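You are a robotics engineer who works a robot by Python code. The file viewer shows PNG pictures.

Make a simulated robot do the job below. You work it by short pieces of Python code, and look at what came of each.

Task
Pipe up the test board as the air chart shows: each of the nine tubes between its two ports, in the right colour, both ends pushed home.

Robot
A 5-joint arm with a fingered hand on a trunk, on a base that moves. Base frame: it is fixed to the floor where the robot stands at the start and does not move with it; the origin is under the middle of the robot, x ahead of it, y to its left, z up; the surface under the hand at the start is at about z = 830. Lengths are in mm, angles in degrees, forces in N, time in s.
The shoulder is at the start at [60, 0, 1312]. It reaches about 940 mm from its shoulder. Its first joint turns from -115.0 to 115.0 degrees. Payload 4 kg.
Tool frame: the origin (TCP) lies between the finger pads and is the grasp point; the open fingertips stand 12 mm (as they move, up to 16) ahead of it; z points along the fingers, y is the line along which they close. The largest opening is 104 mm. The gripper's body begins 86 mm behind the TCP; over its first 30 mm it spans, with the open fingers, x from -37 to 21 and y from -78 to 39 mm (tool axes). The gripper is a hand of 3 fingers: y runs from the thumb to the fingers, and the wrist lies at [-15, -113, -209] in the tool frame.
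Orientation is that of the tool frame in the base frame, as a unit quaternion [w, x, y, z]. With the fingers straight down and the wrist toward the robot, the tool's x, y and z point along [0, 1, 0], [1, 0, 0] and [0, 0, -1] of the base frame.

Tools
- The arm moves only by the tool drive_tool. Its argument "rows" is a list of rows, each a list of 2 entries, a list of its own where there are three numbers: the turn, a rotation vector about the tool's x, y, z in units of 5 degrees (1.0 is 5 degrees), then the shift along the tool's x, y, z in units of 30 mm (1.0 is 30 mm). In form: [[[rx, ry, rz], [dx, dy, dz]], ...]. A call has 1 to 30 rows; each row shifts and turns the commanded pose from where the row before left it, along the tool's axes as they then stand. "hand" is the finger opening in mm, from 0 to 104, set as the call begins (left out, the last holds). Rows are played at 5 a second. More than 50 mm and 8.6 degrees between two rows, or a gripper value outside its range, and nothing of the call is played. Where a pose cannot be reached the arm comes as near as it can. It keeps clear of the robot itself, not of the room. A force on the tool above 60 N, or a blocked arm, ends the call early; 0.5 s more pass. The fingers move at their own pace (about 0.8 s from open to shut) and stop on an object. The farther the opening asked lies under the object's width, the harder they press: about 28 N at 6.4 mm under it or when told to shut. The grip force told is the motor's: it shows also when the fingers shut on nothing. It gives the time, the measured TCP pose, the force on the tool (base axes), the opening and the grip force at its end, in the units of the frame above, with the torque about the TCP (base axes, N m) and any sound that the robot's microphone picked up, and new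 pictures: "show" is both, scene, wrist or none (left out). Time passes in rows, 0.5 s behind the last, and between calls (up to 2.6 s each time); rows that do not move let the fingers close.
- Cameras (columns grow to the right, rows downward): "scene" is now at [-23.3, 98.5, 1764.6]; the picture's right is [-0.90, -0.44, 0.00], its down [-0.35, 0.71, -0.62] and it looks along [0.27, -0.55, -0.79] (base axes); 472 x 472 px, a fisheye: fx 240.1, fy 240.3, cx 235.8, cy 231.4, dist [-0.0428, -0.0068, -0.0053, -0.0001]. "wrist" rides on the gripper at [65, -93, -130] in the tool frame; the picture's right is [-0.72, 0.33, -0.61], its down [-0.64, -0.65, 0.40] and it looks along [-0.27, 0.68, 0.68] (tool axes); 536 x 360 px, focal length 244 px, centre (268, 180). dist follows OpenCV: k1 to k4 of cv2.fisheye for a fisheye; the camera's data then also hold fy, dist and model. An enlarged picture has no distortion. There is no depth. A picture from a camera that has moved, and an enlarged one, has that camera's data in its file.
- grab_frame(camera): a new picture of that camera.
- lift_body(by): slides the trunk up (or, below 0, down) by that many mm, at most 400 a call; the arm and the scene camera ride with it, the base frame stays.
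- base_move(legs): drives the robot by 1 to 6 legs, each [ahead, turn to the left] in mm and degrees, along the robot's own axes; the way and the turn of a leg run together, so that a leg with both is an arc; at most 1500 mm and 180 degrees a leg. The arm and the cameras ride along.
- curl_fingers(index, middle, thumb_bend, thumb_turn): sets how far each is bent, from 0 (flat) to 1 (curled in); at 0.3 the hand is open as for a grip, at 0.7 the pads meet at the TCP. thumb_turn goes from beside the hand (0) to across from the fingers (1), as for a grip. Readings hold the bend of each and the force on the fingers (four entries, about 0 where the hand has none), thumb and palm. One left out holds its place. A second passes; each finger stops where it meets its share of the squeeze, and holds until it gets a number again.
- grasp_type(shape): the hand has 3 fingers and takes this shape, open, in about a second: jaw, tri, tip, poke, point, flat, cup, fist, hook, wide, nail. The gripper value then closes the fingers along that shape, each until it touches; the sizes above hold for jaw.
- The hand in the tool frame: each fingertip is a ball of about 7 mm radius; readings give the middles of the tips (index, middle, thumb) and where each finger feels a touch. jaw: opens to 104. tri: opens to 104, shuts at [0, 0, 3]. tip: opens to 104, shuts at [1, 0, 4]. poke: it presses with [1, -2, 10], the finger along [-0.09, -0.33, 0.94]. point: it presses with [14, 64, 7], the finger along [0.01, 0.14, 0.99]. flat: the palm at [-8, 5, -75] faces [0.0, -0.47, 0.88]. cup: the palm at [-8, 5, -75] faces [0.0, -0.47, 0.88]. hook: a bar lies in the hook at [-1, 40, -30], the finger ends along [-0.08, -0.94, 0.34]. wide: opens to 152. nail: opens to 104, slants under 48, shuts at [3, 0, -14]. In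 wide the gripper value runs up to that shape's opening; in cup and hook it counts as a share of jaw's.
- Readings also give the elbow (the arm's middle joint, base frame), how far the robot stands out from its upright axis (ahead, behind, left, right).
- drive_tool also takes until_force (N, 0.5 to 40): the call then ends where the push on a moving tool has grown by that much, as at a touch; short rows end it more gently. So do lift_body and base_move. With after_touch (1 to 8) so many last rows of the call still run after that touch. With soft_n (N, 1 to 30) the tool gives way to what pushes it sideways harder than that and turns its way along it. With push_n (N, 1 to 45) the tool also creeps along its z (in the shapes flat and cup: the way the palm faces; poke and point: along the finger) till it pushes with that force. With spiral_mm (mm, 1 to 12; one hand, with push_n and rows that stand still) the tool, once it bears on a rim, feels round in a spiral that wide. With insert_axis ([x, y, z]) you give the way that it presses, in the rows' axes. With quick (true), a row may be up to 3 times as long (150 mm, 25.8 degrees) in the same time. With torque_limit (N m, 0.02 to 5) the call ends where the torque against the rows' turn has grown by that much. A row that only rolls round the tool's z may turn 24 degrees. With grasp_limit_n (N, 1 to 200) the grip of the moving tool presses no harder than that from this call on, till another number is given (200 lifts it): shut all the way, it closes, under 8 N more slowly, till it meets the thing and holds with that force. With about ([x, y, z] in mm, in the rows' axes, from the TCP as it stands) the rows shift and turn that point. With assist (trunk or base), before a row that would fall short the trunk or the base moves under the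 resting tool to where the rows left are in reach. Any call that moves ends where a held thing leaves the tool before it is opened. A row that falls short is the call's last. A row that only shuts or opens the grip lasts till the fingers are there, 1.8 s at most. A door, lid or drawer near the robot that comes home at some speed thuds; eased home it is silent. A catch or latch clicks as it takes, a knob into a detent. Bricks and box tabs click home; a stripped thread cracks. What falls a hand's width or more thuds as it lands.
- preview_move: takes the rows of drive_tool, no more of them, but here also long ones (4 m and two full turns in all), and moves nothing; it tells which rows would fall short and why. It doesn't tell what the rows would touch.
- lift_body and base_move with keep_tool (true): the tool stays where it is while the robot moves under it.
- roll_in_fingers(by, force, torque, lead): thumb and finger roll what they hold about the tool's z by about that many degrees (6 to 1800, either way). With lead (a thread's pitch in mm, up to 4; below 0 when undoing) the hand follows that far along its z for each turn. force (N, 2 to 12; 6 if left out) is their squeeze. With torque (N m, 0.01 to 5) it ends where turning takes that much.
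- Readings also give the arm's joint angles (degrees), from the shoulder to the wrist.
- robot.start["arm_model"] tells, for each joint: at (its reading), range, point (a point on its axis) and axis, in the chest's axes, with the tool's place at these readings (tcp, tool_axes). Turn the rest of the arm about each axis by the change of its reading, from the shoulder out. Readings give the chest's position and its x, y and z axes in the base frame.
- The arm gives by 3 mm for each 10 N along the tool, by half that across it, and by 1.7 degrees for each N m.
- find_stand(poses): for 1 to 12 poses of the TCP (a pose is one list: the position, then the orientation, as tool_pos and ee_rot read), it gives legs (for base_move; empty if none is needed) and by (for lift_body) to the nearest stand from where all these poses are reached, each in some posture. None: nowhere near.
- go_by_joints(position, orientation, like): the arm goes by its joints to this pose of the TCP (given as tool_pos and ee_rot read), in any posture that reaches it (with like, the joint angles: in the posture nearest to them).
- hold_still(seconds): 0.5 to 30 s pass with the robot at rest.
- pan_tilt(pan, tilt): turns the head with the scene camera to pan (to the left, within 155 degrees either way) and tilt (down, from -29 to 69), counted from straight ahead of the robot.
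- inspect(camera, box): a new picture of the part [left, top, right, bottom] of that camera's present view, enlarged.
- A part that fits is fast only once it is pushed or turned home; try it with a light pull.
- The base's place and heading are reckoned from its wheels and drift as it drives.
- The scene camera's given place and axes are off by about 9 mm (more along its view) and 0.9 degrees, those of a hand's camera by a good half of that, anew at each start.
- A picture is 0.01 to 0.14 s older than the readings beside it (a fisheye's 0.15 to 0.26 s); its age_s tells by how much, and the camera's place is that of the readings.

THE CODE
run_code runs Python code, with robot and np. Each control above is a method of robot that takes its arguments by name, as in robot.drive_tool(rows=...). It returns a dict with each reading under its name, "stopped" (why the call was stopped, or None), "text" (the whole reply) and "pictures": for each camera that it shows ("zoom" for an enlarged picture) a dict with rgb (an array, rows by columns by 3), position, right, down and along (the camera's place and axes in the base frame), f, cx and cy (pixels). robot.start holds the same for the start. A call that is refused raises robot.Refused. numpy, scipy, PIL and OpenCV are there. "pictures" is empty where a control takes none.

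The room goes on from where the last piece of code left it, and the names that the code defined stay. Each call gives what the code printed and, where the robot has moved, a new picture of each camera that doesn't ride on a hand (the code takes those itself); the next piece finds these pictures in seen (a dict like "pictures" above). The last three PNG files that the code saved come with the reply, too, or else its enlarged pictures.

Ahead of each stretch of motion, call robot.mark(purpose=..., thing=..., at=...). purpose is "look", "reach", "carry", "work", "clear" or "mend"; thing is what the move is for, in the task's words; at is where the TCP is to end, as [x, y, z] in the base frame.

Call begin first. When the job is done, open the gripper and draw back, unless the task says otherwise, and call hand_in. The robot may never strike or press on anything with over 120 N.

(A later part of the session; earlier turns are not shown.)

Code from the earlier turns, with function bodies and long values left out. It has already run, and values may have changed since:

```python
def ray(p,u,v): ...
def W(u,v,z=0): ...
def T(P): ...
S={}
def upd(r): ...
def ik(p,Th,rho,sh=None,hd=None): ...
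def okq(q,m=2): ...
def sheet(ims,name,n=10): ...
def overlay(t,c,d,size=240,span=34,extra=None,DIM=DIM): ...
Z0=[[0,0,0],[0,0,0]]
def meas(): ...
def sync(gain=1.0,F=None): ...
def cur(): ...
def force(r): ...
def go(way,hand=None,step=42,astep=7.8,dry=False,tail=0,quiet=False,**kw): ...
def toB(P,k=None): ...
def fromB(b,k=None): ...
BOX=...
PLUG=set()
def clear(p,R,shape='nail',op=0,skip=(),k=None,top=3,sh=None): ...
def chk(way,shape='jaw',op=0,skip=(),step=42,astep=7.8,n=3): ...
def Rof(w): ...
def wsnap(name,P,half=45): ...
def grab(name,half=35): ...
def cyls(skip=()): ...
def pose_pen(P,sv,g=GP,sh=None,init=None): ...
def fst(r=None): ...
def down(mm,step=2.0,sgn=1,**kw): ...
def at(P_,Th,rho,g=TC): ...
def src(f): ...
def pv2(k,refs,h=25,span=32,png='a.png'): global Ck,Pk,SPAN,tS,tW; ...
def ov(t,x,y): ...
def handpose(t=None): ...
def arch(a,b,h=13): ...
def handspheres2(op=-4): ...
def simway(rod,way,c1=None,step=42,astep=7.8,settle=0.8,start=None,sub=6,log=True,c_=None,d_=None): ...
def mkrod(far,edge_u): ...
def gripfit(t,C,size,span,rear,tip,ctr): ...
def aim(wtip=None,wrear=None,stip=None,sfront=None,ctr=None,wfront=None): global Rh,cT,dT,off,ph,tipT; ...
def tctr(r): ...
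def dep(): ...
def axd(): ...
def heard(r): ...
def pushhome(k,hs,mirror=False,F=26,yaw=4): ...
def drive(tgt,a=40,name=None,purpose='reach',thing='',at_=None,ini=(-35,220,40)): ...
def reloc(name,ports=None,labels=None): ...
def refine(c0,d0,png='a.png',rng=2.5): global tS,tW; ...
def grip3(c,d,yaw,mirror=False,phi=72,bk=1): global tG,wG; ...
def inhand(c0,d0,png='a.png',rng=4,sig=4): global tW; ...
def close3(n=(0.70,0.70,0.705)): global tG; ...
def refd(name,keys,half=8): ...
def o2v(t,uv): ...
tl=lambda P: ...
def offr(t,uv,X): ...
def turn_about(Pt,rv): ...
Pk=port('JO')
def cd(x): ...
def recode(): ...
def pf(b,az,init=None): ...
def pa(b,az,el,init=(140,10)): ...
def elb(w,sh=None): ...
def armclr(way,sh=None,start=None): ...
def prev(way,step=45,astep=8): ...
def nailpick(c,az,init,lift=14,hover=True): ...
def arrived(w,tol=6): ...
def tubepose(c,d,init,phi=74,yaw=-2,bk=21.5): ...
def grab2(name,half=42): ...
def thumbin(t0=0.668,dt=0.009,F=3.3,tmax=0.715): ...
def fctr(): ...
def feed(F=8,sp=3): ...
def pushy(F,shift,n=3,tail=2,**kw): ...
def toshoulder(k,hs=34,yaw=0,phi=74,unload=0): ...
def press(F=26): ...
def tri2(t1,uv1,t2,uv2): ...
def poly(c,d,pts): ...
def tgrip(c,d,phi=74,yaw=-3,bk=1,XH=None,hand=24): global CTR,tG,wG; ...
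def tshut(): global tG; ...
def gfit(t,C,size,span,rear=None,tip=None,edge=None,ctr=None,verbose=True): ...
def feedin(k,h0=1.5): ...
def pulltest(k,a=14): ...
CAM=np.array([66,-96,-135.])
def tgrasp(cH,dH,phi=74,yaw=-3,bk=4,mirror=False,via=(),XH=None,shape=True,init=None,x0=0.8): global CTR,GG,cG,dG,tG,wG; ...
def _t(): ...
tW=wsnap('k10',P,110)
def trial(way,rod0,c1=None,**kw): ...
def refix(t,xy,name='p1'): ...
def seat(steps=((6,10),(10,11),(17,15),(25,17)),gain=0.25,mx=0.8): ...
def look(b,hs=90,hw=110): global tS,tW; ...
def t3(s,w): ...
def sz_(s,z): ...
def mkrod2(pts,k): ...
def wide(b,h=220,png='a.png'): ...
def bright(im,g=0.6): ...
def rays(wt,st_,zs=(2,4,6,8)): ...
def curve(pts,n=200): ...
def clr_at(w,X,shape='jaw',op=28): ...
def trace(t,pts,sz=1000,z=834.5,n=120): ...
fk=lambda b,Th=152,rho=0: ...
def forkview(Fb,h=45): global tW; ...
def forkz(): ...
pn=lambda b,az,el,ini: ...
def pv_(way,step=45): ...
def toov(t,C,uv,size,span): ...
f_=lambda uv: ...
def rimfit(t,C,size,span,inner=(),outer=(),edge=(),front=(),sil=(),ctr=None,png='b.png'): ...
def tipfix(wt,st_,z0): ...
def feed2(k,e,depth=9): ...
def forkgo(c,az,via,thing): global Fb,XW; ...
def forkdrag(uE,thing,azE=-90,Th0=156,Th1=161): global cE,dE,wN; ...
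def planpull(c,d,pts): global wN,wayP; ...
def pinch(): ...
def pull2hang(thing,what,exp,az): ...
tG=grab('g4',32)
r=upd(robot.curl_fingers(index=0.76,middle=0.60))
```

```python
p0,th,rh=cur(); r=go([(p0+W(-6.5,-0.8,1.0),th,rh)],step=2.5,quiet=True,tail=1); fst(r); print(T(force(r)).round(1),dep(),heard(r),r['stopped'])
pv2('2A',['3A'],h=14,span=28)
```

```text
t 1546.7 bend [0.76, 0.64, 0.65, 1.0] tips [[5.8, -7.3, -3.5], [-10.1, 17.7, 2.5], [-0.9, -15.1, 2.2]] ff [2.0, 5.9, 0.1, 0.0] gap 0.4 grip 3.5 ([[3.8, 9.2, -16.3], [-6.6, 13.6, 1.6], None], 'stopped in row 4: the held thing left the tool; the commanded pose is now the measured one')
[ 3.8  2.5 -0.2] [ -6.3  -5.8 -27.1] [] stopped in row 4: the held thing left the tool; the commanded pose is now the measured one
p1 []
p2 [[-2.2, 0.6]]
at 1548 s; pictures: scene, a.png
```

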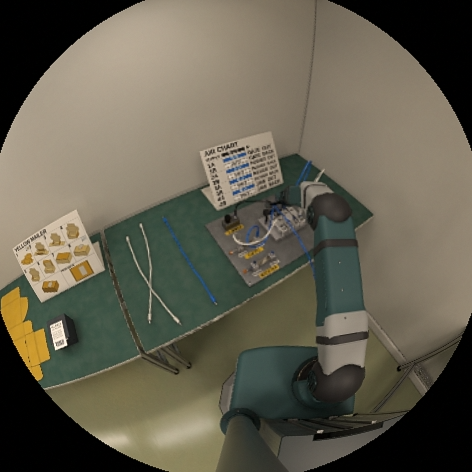

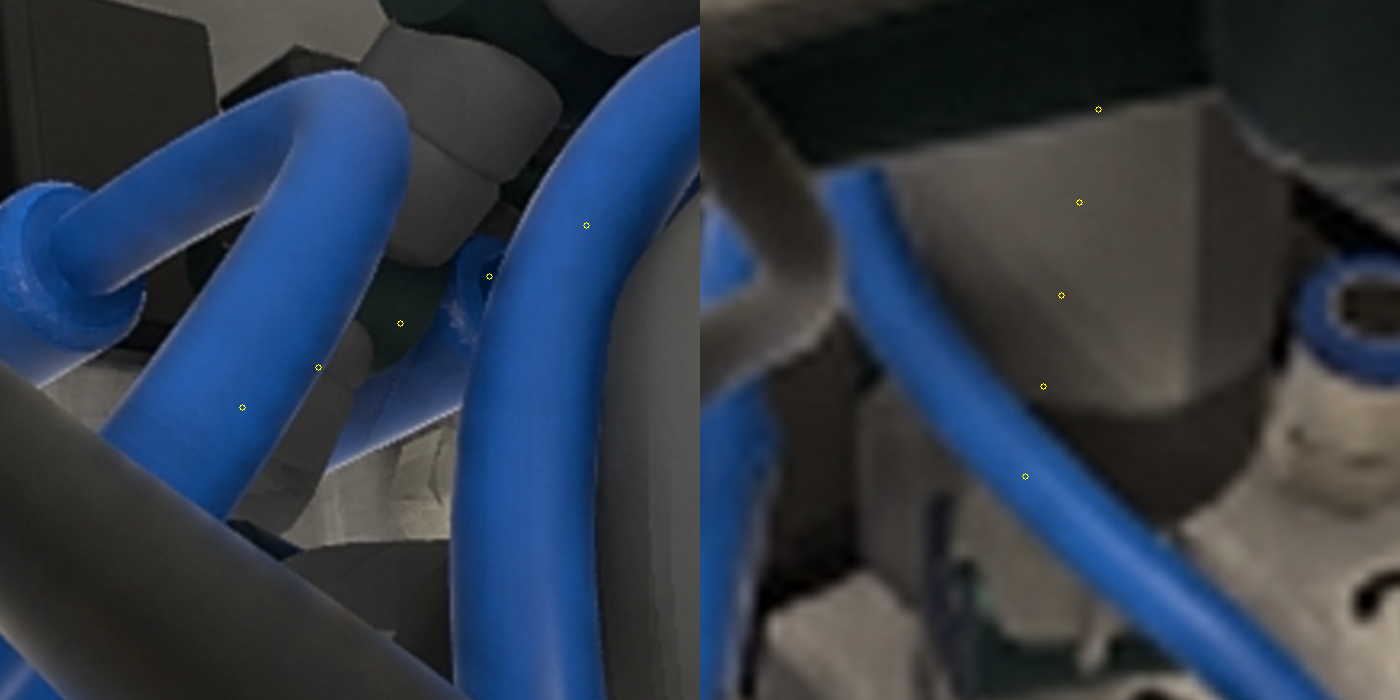

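```python
print(BOX['solen'])
r=upd(robot.curl_fingers(index=0.77,middle=0.56)); fst(r); print(T(force(r)).round(1),dep()); sync()
if np.linalg.norm(force(r))<4.5:
    p0,th,rh=cur(); r=go([(p0+W(-1.5,0.3,6),th,rh),(p0+W(-1.5,0.3,22),th,rh)],step=5,quiet=True); fst(r); print(T(force(r)).round(1),dep(),r['stopped'])
pv2('2A',['3A'],h=20,span=32)
```

```text
(247, 382, 479, 512, 841, 895)
t 1549.4 bend [0.77, 0.57, 0.64, 1.0] tips [[4.9, -8.2, -7.7], [-6.1, 26.5, -0.3], [-1.3, -16.4, 3.0]] ff [3.0, 0.0, 0.0, 0.0] gap 0.4 grip 1.6 ([[0.5, 11.6, -18.7], None, None], None)
[-0.4  0.9  0.3] [ -8.1  -6.2 -26.9]
t 1551.4 bend [0.77, 0.56, 0.64, 1.0] tips [[5.6, -7.1, -7.0], [-10.3, 25.2, 3.6], [-1.1, -15.9, 3.4]] ff [0.0, 0.1, 0.1, 0.0] gap 0.4 grip 0.1 ('', None)
[-0.2  0.5 -2.8] [-9.2 -5.  -5.8] None
p1 []
p2 [[-1.8, 0.9]]
at 1552 s; pictures: scene, a.png
```

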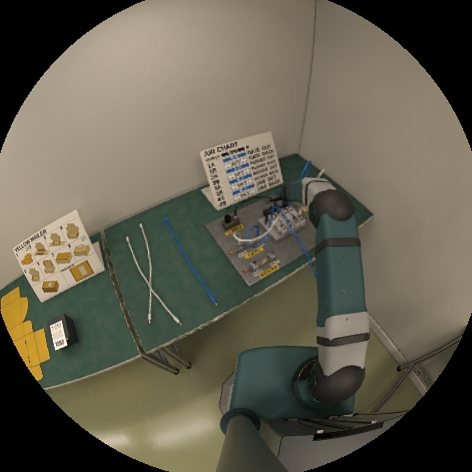

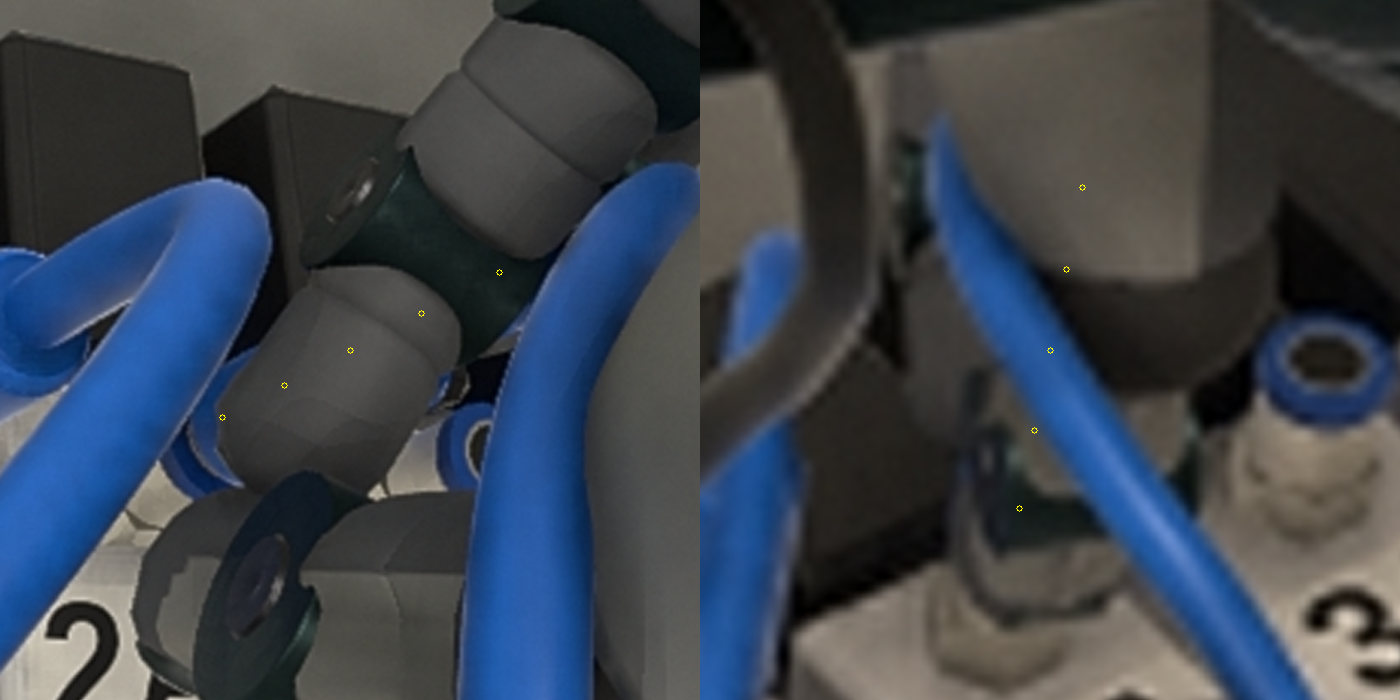

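```python
r=upd(robot.drive_tool(rows=[Z0]*4,hand=32,grasp_limit_n=7)); fst(r); print(T(force(r)).round(1),dep())
t2=wide([230,460,980],150,'b.png'); pv2('2A',['3A'],h=20,span=32)
```

```text
t 1553.7 bend [0.57, 0.57, 0.57, 1.0] tips [[9.1, 22.8, 3.8], [-7.7, 23.8, 3.6], [-0.5, -23.3, 2.7]] ff [0.1, 0.2, 0.0, 0.1] gap 32.4 grip 0.1 ('', None)
[ 0.6  0.5 -1.6] [-9.  -5.1 -5.2]
p1 []
p2 [[-1.8, 0.9]]
at 1554 s; pictures: scene, b.png, a.png
```

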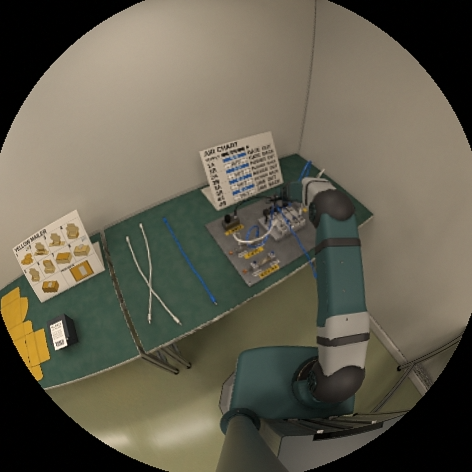

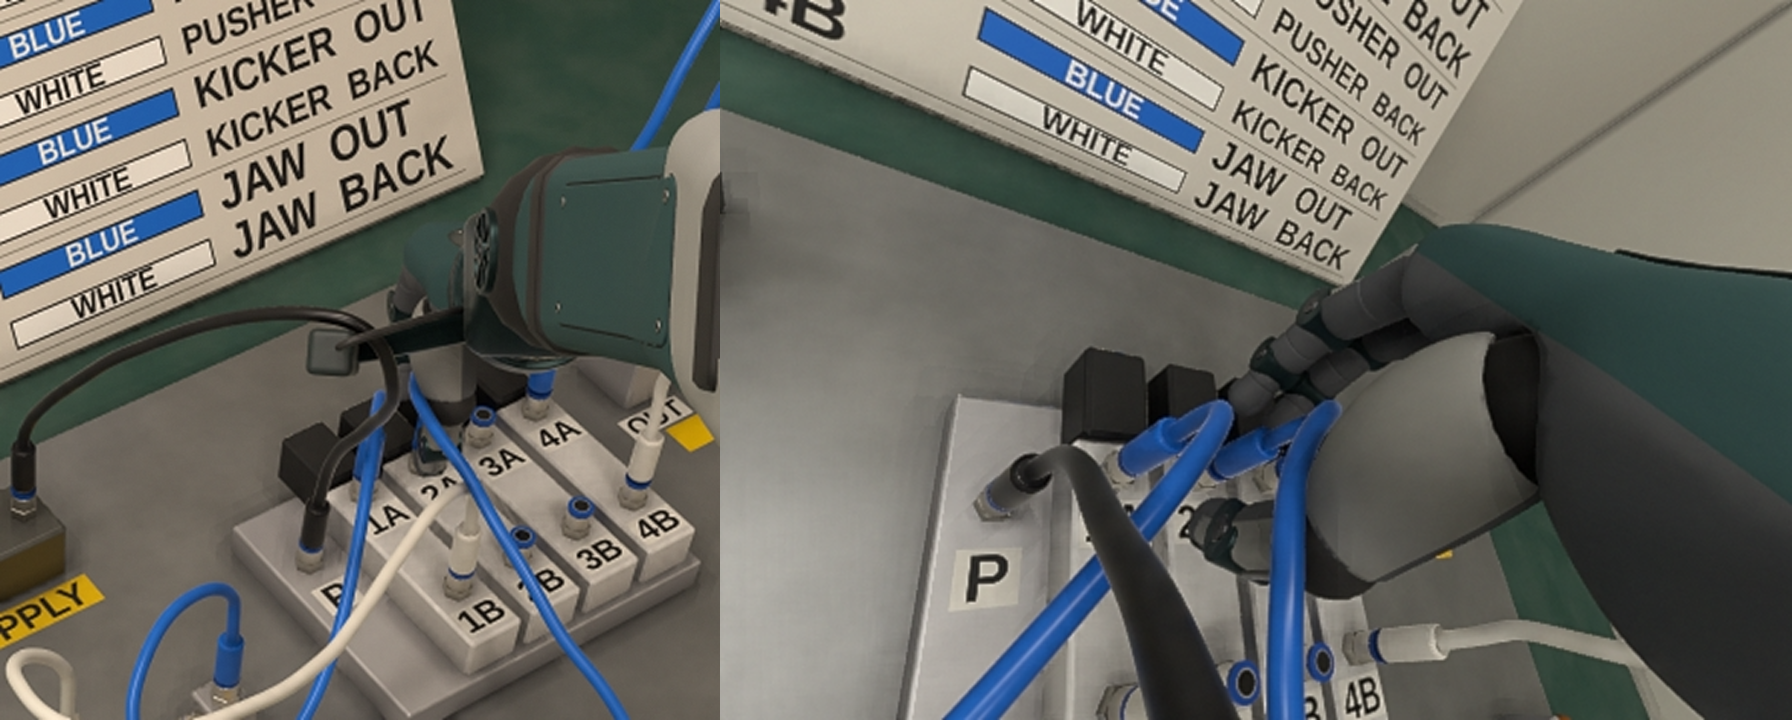

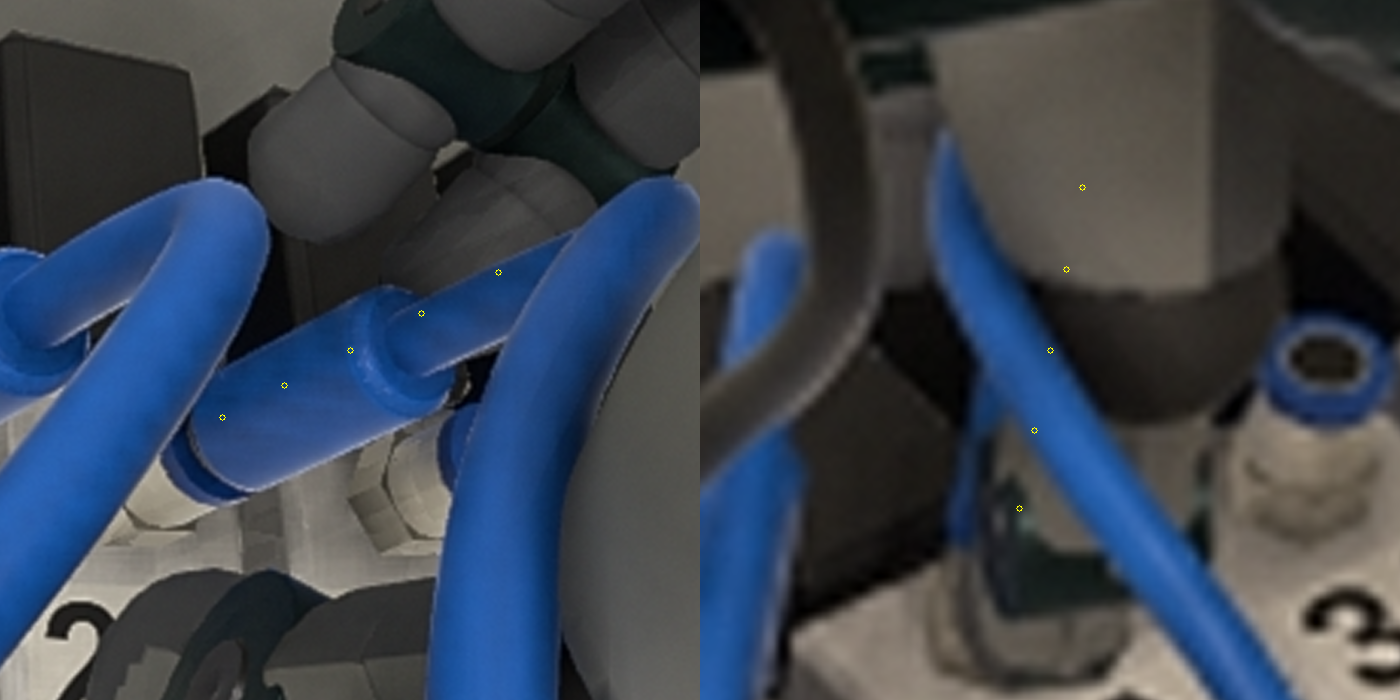

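```python
refix(tW,(226,441)); rays((412,349),None,(25,26.5,28))
ph,Rh=handpose(); off=ph-meas()[0]; print(T(off).round(1))
d=ray(tW,*ov(tW,412,349)); o=tW['position']; rear=o+d*(Pk[2]+26.8-o[2])/d[2]; cS=(rear+Pk+[0,0,1.4])/2; print(T(cS-Pk).round(1),(Rh.T@(cS-ph)).round(1))
dT=np.array([-0.07,-0.04,1.0]); dT/=np.linalg.norm(dT); cT=np.array([1.3,0.6,7.0]); tipT=cT+26*dT
w=pose_pen(cS-off,dT,cT,init=cur()[1:]); print(np.round(w[1:]),T(w[0]-S['p']).round(1),clear(w[0],Rof(w),'jaw',24,skip=('2A',)))
r=go([w],step=4,hand=24,quiet=True,tail=1); print(T(force(r)).round(1),dep())
a=overlay(grab('g2',36),cT,dT,600,30)
r=tshut(); print(T(force(r)).round(1),dep()); sheet([bright(a,0.8),bright(overlay(tG,cT,dT,600,30),0.8)],'a.png',2)
```

```text
refix [ 0.  -2.4  0. ]
[ 2.8 -1.5 25. ] [ 1.4 -2.  26.5] [-0.1 -2.5 28. ] 
[ 1.7 -0.6 -0.4]
[ 0.5 -1.1 14.1] [-5.2 10.4 14.6]
[141.   6.] [11.8  3.6 -6.7] [('palm-1Bt', 7.8), ('middle-3A', 14.1), ('thumb-1A', 15.2)]
[0.6 0.3 0.5] [  1.5  -0.7 -12.4]
t 1557.0 bend [0.66, 0.7, 0.69, 1.0] tips [[8.3, 9.0, 5.0], [-9.2, 6.3, 3.4], [0.3, -10.4, 3.0]] ff [4.2, 1.2, 5.0, 0.0] gap 1.3 grip 4.9 ([[6.3, 5.3, 4.9], [-4.0, 4.1, 4.0], [1.2, -4.1, 2.8]], None)
   axis pts [[3.6, 0.4, 4.8], [1.1, 1.9, 4.6], [2.0, 1.4, 2.6]]
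t 1557.6 bend [0.66, 0.71, 0.7, 1.0] tips [[9.8, 9.2, 5.2], [-9.2, 5.4, 3.0], [0.3, -10.4, 3.0]] ff [4.6, 1.2, 5.8, 0.0] gap 0.0 grip 5.5 ([[7.4, 5.6, 5.1], [-3.0, 4.4, 3.3], [0.7, -5.1, 3.8]], None)
   axis pts [[4.3, 0.9, 5.0], [2.5, 3.5, 3.6], [1.1, 0.4, 4.6]]
[-0.5 -0.2  0.3] [  1.2  -0.5 -11. ]
at 1558 s; pictures: scene, a.png
```

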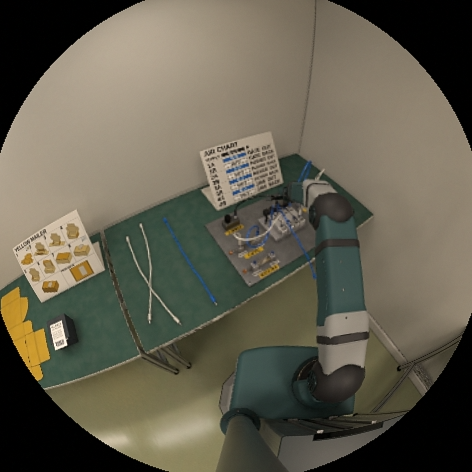

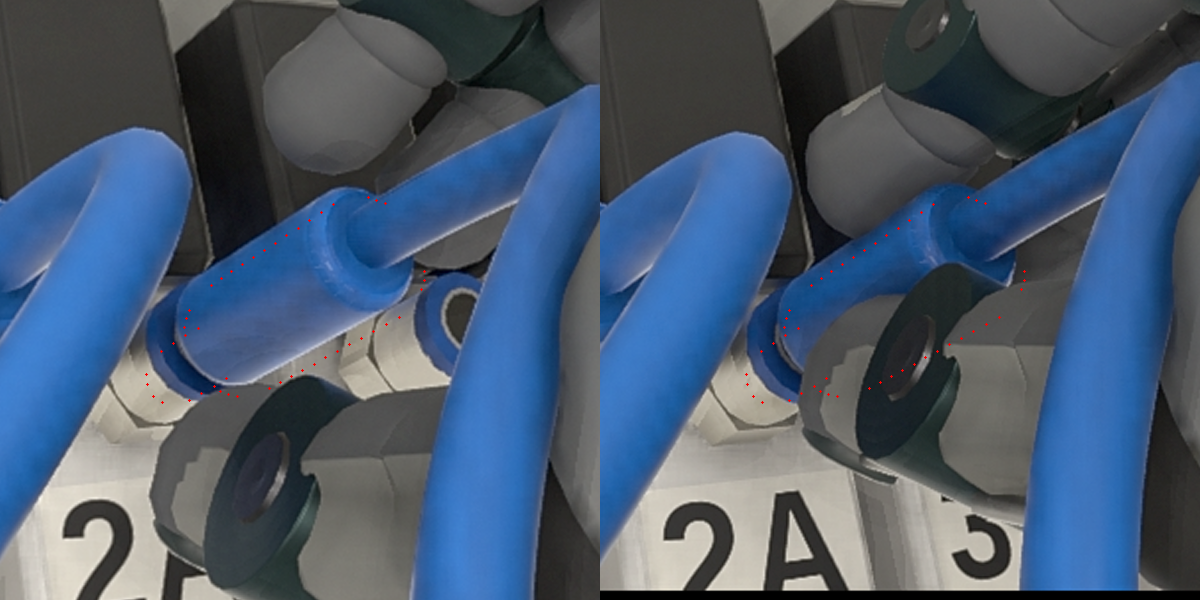

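```python
robot.mark(purpose='work',thing='tube into 2A',at=[float(x) for x in S['p']-[0,0,4]])
r=pushy(12,W(-0.8,0.5,0),n=2,tail=2,grasp_limit_n=12)
ok=S['fingertips'][0][1]>2 and np.linalg.norm(np.array(r['wrist_force'])[:2])<5
if not heard(r) and ok:
    f=np.array(r['wrist_force']); f[2]=0; sh_=f*0.2
    r=pushy(22,sh_*min(1,0.8/max(1e-6,np.linalg.norm(sh_))),n=2,tail=2,grasp_limit_n=12)
pv2('2A',['3A'],h=12,span=26)
```

```text
[  0.8   0.4 -13.9] [-1.3 -3.5 10.1] None []
t 1558.8 bend [0.67, 0.72, 0.7, 1.0] tips [[9.5, 8.9, 6.0], [-9.1, 3.2, 2.1], [-2.7, -8.5, 2.9]] ff [11.3, 8.9, 13.9, 0.1] gap 0.0 grip 11.5 ([[6.1, 6.4, 4.2], [-4.2, 3.3, 4.5], [0.3, -3.2, 3.3]], None)
[ -0.1  -0.8 -21.7] [-2.9 -4.  15.2] None ['heard: snap']
t 1559.9 bend [0.67, 0.72, 0.7, 1.0] tips [[9.5, 8.9, 6.0], [-9.0, -0.3, 0.4], [-2.1, -6.4, 2.4]] ff [11.6, 9.0, 15.2, 0.1] gap 0.0 grip 12.2 ([[4.3, 6.0, 4.6], [-3.0, 1.6, 2.5], [-0.9, -3.3, 3.7]], None)
p1 []
p2 [[-1.9, 0.9]]
at 1560 s; pictures: scene, a.png
```

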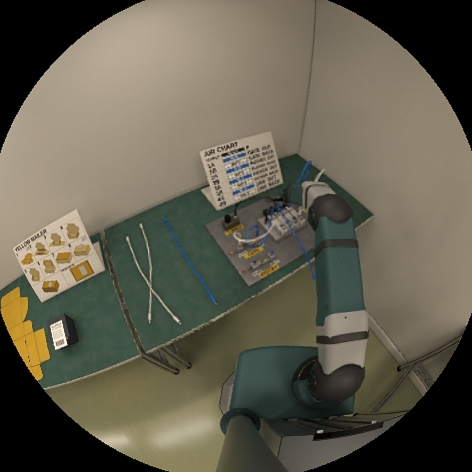

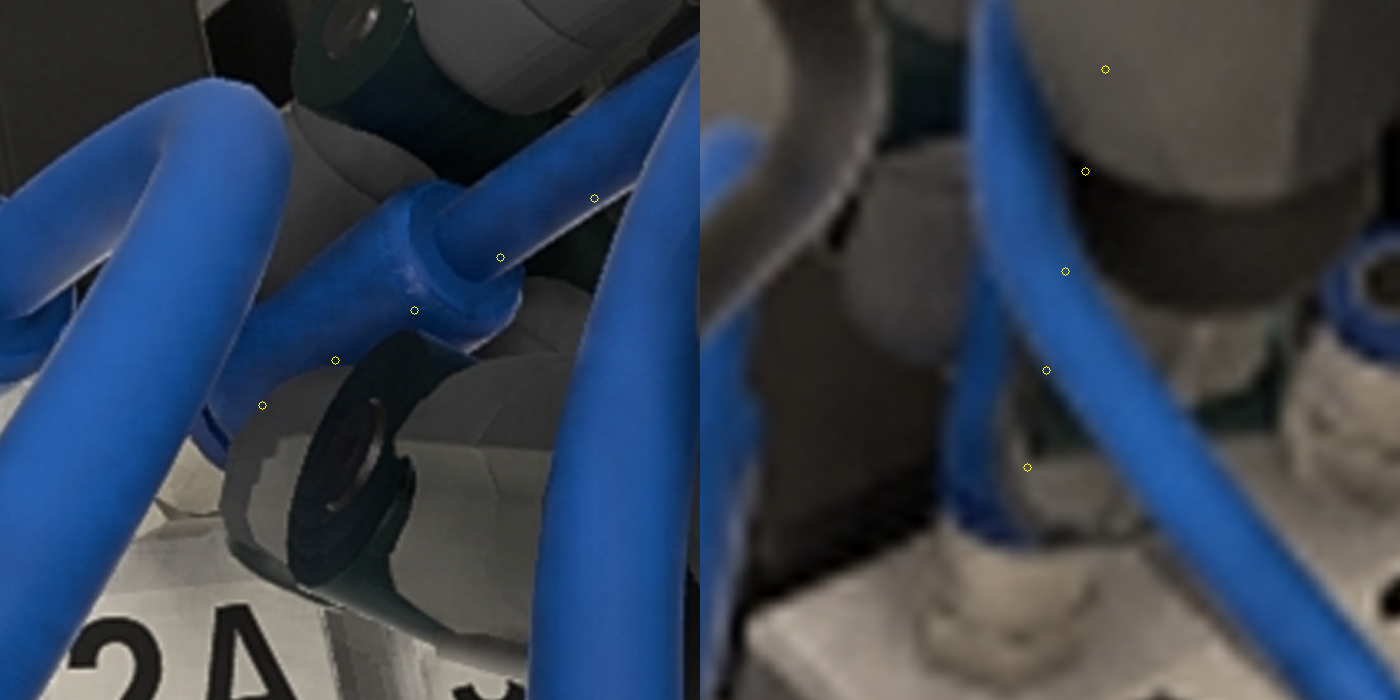

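```python
robot.mark(purpose='work',thing='tube at 2A: light pull test',at=[float(x) for x in S['p']+[0,0,6]])
z0=S['p'][2]; r=down(-12,3.5,tail=1,grasp_limit_n=10); print('pull dz %.1f'%(S['p'][2]-z0),T(force(r)).round(1),r['stopped'])
if force(r)[2]>-3.5: r=down(-10,2,until_force=max(1.5,4.5+force(r)[2])); print('pull dz %.1f'%(S['p'][2]-z0),T(force(r)).round(1),r['stopped'])
fst(r); t2=wide([200,440,960],190)
print(CAM); sync(1,force(r)); w0=(S['p'].copy(),)+tuple(cur()[1:])
way=[(w0[0]+W(3,-1,12),w0[1],w0[2]-6),(w0[0]+W(20,-12,26),w0[1],-20),(w0[0]+W(32,-50,38),w0[1]+2,-36),(w0[0]+W(36,-110,50),w0[1]+4,-36),(fromB([320,260,990]),148,-15)]
for w in [w0]+way: print(toB(w[0]).round(),'cam',toB(w[0]+Rof(w)@[65,-93,-130]).round(),'wrist',toB(w[0]+Rof(w)@[-15,-113,-209]).round(),clear(w[0],Rof(w),'jaw',30,skip=('2A',),top=2))
```

```text
pull dz 2.0 [ 0.4 -1.6  0.3] None
pull dz 6.6 [-1.  -1.1 -3.9] None
t 1562.6 bend [0.66, 0.72, 0.7, 1.0] tips [[9.5, 8.7, 5.0], [-8.8, 0.4, 2.2], [-2.1, -7.0, 1.5]] ff [8.3, 4.3, 8.4, 0.0] gap 0.0 grip 9.9 ([[7.9, 7.0, 4.9], [-3.5, 2.6, -0.3], [-0.9, -2.0, 2.6]], None)
[  66.  -96. -135.]
[295. 464. 919.] cam [ 191.  421. 1050.] wrist [ 244.  351. 1122.] [('palm-1Bt', 5.8), ('middle-3A', 12.2)]
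[299. 463. 931.] cam [ 190.  417. 1057.] wrist [ 244.  353. 1136.] [('thumb-1Bt', 12.8), ('thumb-1At', 17.0)]
[316. 453. 945.] cam [ 200.  392. 1057.] wrist [ 251.  353. 1151.] [('thumb-1Bt', 17.5), ('middle-4At', 24.1)]
[330. 416. 957.] cam [ 213.  346. 1063.] wrist [ 258.  329. 1167.] [('middle-4At', 21.6), ('thumb-1Bt', 26.8)]
[338. 356. 969.] cam [ 219.  297. 1079.] wrist [ 265.  280. 1183.] [('middle-4Bt', 7.4), ('middle-4B', 35.2)]
[320. 260. 990.] cam [ 207.  237. 1119.] wrist [ 259.  191. 1209.] [('index-4Bt', 87.0), ('index-1Bt', 105.1)]
at 1563 s; pictures: scene, a.png
```

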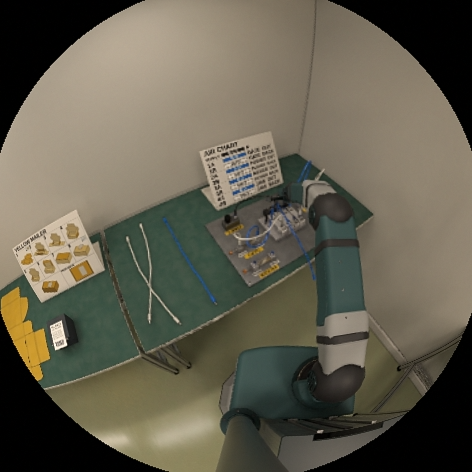

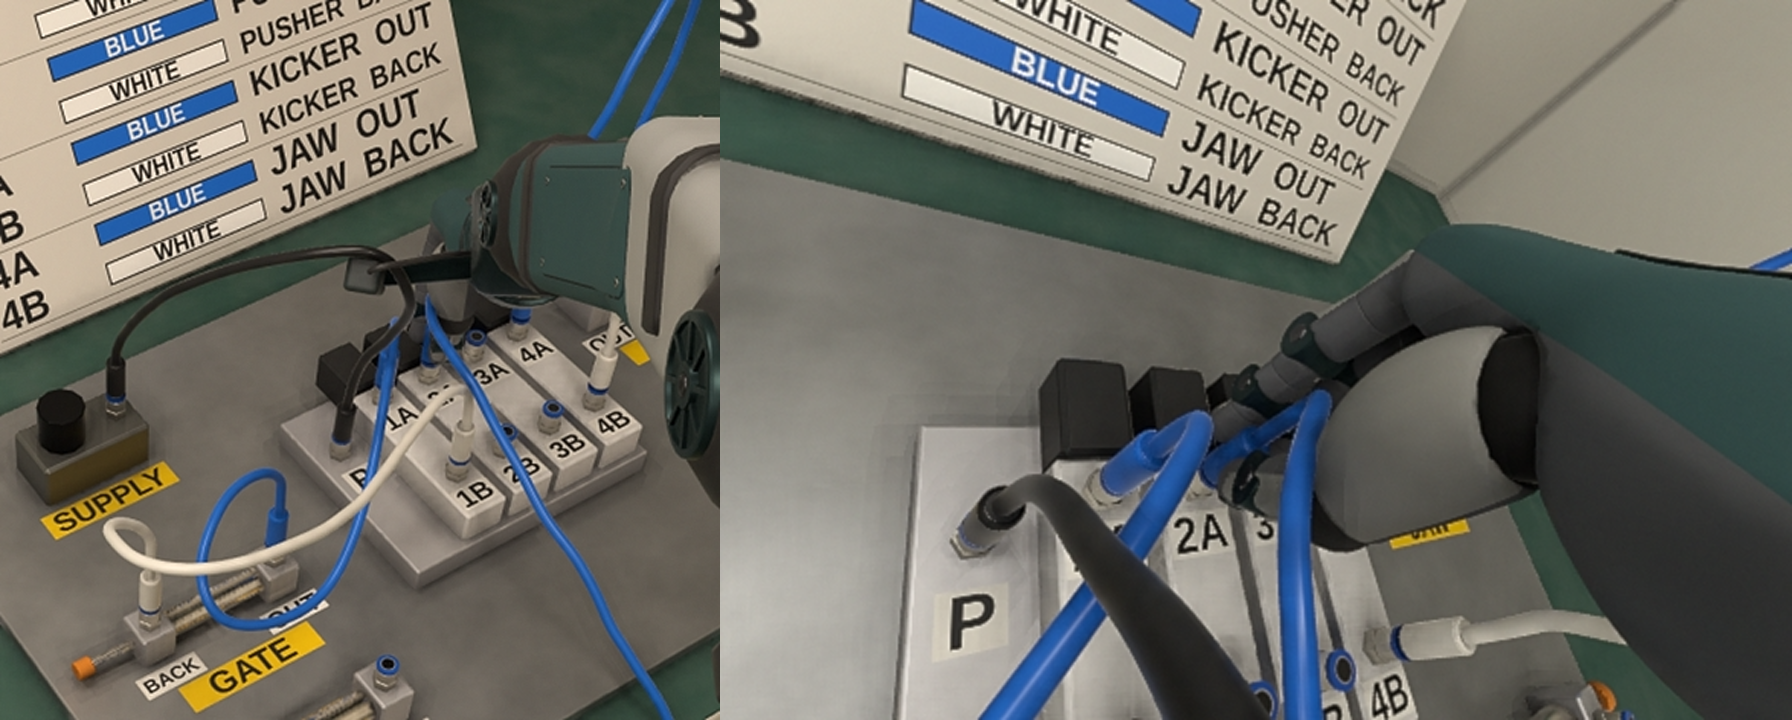

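```python
r=upd(robot.drive_tool(rows=[Z0]*3,hand=28,grasp_limit_n=200)); print(T(force(r)).round(1)); sync(); w0=cur()
t_=wsnap('p1',Pk+[0,0,12],26); im=bright(overlay(t_,Pk+[0,0,10],None,600,22),0.7); sheet([im],'b.png',1)
way=[(w0[0]+W(16,-10,3),w0[1]-2,w0[2]),(w0[0]+W(44,-34,4),w0[1]-9,w0[2]-2)]
for w in [w0]+way: print(toB(w[0]).round(),'cam',toB(w[0]+Rof(w)@[65,-93,-130]).round(),clear(w[0],Rof(w),'jaw',28,skip=('2A',),top=2))
chk(way,'jaw',28,skip=('2A',),step=6)
```

```text
[ 0.2 -0.1 -1.2]
[295. 463. 920.] cam [ 190.  420. 1050.] [('palm-1Bt', 5.4), ('middle-3A', 12.8)]
[312. 454. 923.] cam [ 203.  410. 1050.] [('middle-4At', 10.5), ('palm-1Bt', 11.2)]
[341. 432. 924.] cam [ 220.  381. 1036.] [('index-4At', 2.2), ('index-4A', 3.1)]
11 rows; least [(-1.4, 'middle-4At', 6), (-0.9, 'middle-4At', 7), (1.0, 'middle-4At', 5)] IK bad [] q end [-3. 61. 75. -4.  4.]
at 1565 s; pictures: scene, b.png
```

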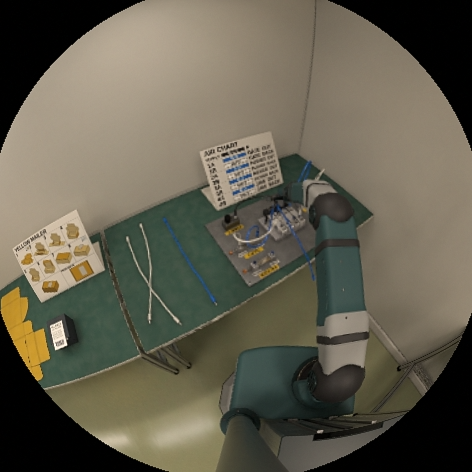

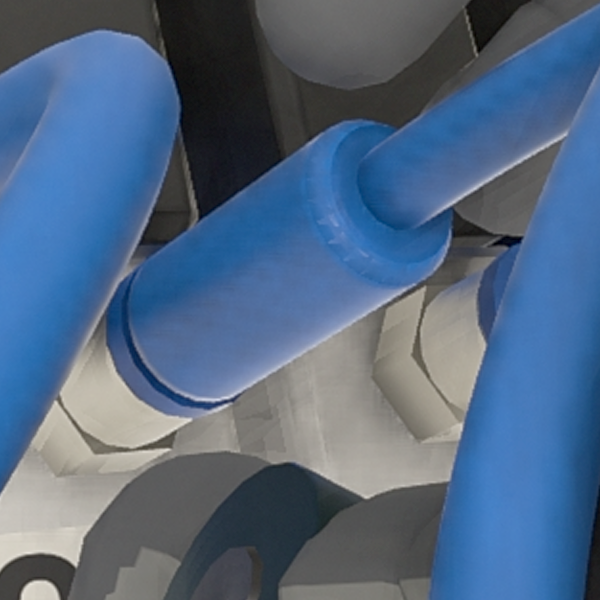

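```python
PLUG.add('2A')
way=[(w0[0]+W(19,-13,3),w0[1]-2,w0[2]),(w0[0]+W(33,-40,3),w0[1]-9,w0[2]-1)]
chk(way,'jaw',28,skip=('2A',),step=6)
robot.mark(purpose='clear',thing='tube at 2A',at=[float(x) for x in way[-1][0]])
r=go(way,step=8,astep=3,quiet=True,until_force=5); print(r['stopped'],T(force(r)).round(1),toB(S['p']).round())
t2=wide([200,440,960],190)
```

```text
11 rows; least [(3.6, 'middle-4At', 6), (3.8, 'middle-4At', 5), (5.6, 'middle-4At', 7)] IK bad [] q end [-3. 59. 79. -6.  5.]
stopped in row 5: the force on the tool changed by as much as was asked; the commanded pose now lies on the row's line, as far along as the tool got [-1.1  4.2 -4.4] [328. 443. 926.]
at 1567 s; pictures: scene, a.png
```

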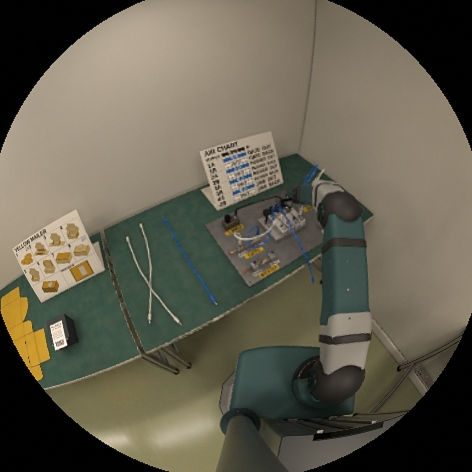

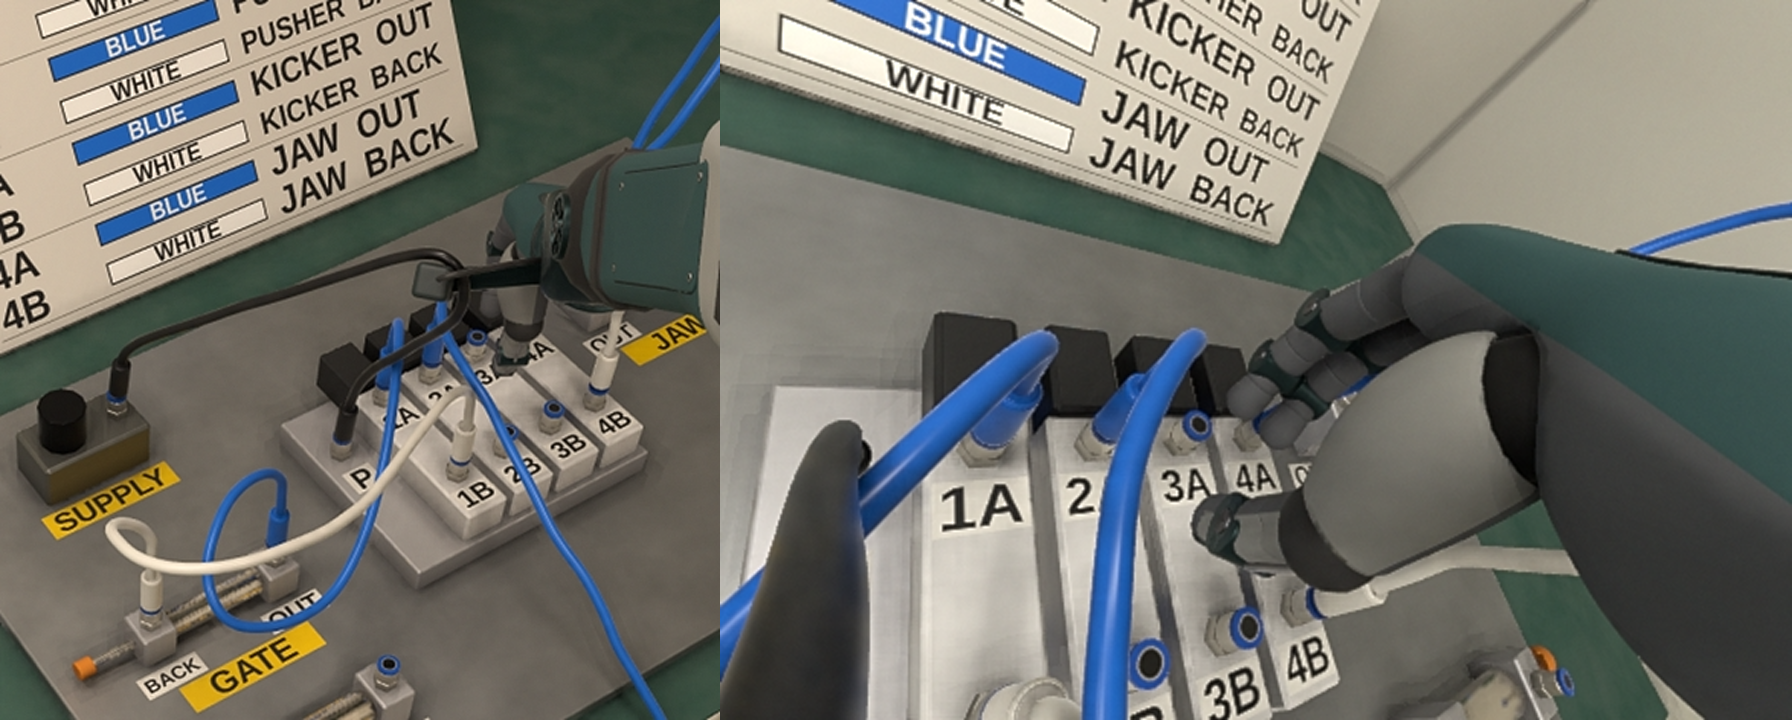

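```python
CAMC=np.array([68,-100,-138.])
def campose(b,Th,rho): return at(fromB(np.array(b,float)),Th,rho,CAMC)
w0=cur(); print(toB(w0[0]).round(),w0[1:],toB(w0[0]+Rof(w0)@CAMC).round())
way=[campose([205,415,1040],128,5),campose([200,435,1022],116,5),campose([200,448,1008],106,4)]
for w in way: q=ik(*w); print(toB(w[0]).round(),None if q is None else q.round(),okq(q,1),'wrist',toB(w[0]+Rof(w)@[-15,-113,-209]).round(),clear(w[0],Rof(w),'jaw',28,top=3))
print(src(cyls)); print(pv_(way,15))
```

```text
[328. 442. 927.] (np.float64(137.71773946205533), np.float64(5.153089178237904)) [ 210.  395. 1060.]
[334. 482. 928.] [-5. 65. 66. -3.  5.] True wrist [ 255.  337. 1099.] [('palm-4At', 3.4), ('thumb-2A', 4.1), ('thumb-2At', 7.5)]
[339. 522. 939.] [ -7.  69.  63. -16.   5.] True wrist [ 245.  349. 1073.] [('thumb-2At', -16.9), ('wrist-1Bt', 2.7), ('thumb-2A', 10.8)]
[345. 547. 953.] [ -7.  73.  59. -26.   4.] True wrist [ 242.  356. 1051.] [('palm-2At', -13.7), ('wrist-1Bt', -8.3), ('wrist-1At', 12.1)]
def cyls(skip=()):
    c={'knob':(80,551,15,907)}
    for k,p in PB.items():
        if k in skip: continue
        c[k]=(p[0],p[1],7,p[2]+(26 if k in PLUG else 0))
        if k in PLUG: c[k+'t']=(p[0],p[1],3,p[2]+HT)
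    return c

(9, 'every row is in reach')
at 1567 s; pictures: scene
```

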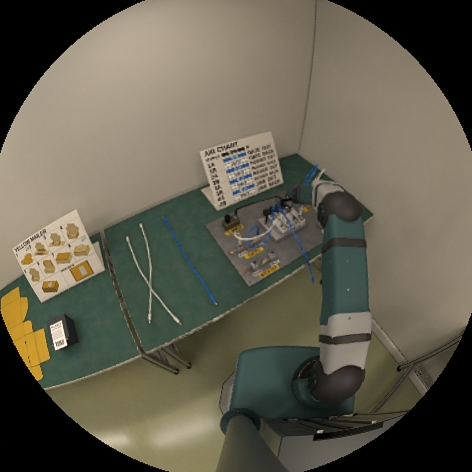

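```python
way=[campose([208,415,1048],128,5),campose([210,435,1034],116,5),campose([212,446,1019],105,4)]
for w in way: print(toB(w[0]).round(),clear(w[0],Rof(w),'jaw',28,top=3))
robot.mark(purpose='mend',thing='black tube caught on the hand camera',at=[float(x) for x in way[-1][0]])
r=go(way,step=14,astep=4,quiet=True,until_force=7); print(r['stopped'],T(force(r)).round(1),toB(S['p']).round())
t2=wide([220,450,990],190)
```

```text
[337. 481. 936.] [('middle-4At', 3.2), ('thumb-2A', 8.6), ('thumb-2At', 10.2)]
[350. 520. 951.] [('thumb-2At', -5.3), ('wrist-1Bt', 17.5), ('palm-4At', 19.4)]
[359. 543. 967.] [('thumb-2At', 1.0), ('wrist-1Bt', 5.0), ('cam-Pt', 20.2)]
None [0.6 0.6 0.3] [348. 548. 968.]
at 1572 s; pictures: scene, a.png
```

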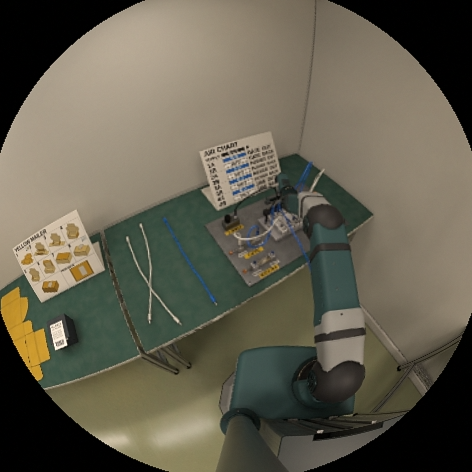

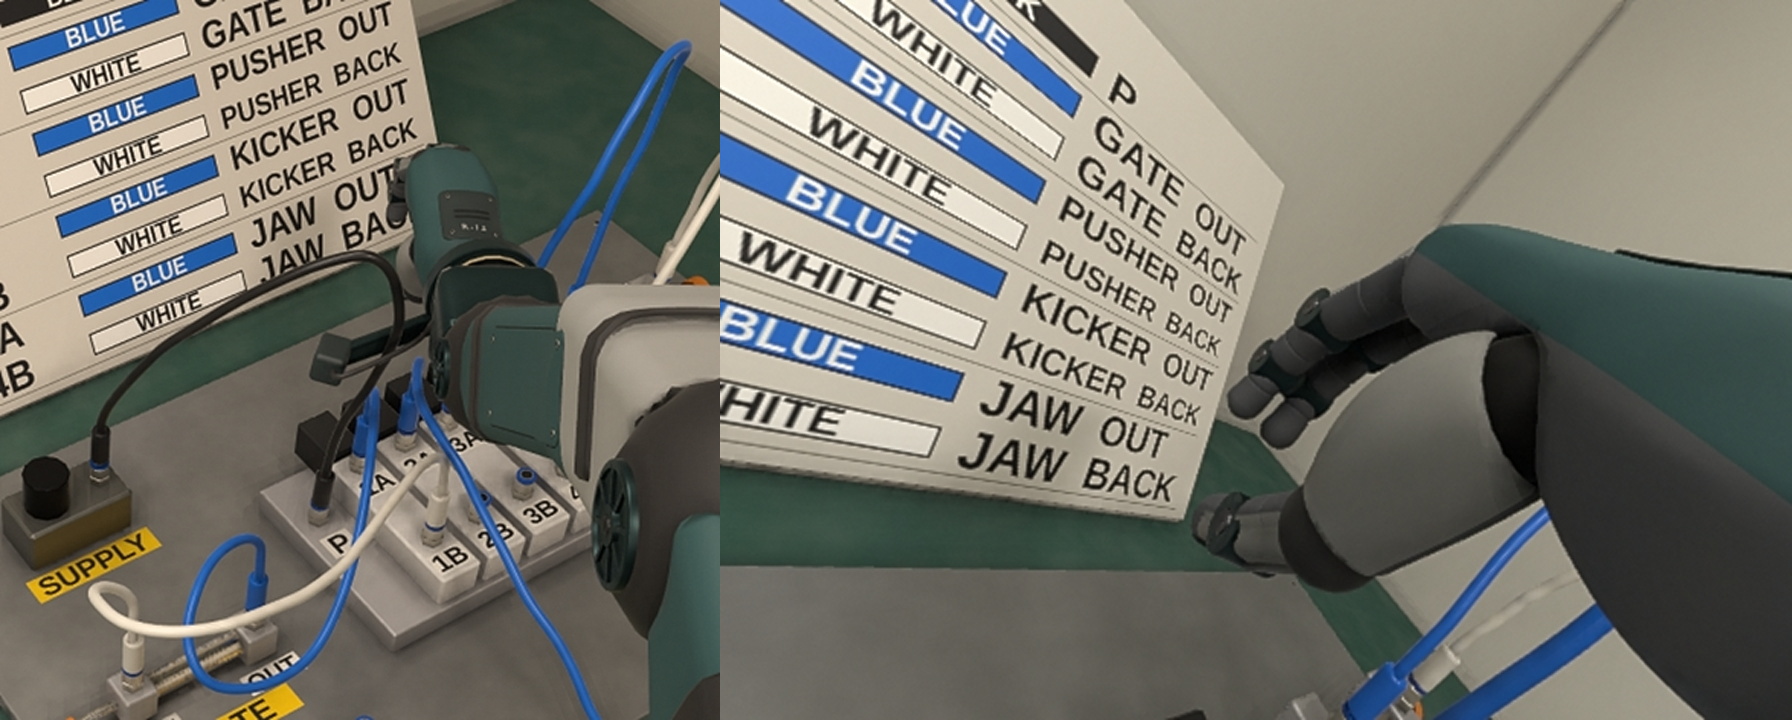

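```python
sync(); w0=cur(); cb=toB(w0[0]+Rof(w0)@CAMC); print(cb.round(),w0[1:])
way=[campose(cb+[26,-6,2],w0[1],w0[2]),campose(cb+[52,-20,8],w0[1]+1,w0[2]-2)]
for w in way: q=ik(*w); print(toB(w[0]).round(),q.round(),clear(w[0],Rof(w),'jaw',28,top=4))
assert prev(way)
r=go(way,step=10,astep=4,quiet=True,until_force=4); print(r['stopped'],T(force(r)).round(1),toB(S['p']).round())
t2=wide([270,450,990],190)
```

```text
[ 203.  449. 1020.] (np.float64(104.70539149111279), np.float64(4.909509208019613))
[378. 537. 970.] [ -5.  73.  57. -25.   5.] [('palm-4At', 12.3), ('wrist-1Bt', 13.8), ('cam-1At', 15.5), ('palm-2At', 16.6)]
[408. 516. 976.] [ -3.  72.  57. -23.   3.] [('thumb-4At', -15.7), ('wrist-4Bt', 12.8), ('cam-1At', 19.9), ('cam-1Bt', 22.0)]
2 every row is in reach
None [-0.1  0.   0. ] [408. 516. 976.]
at 1575 s; pictures: scene, a.png
```

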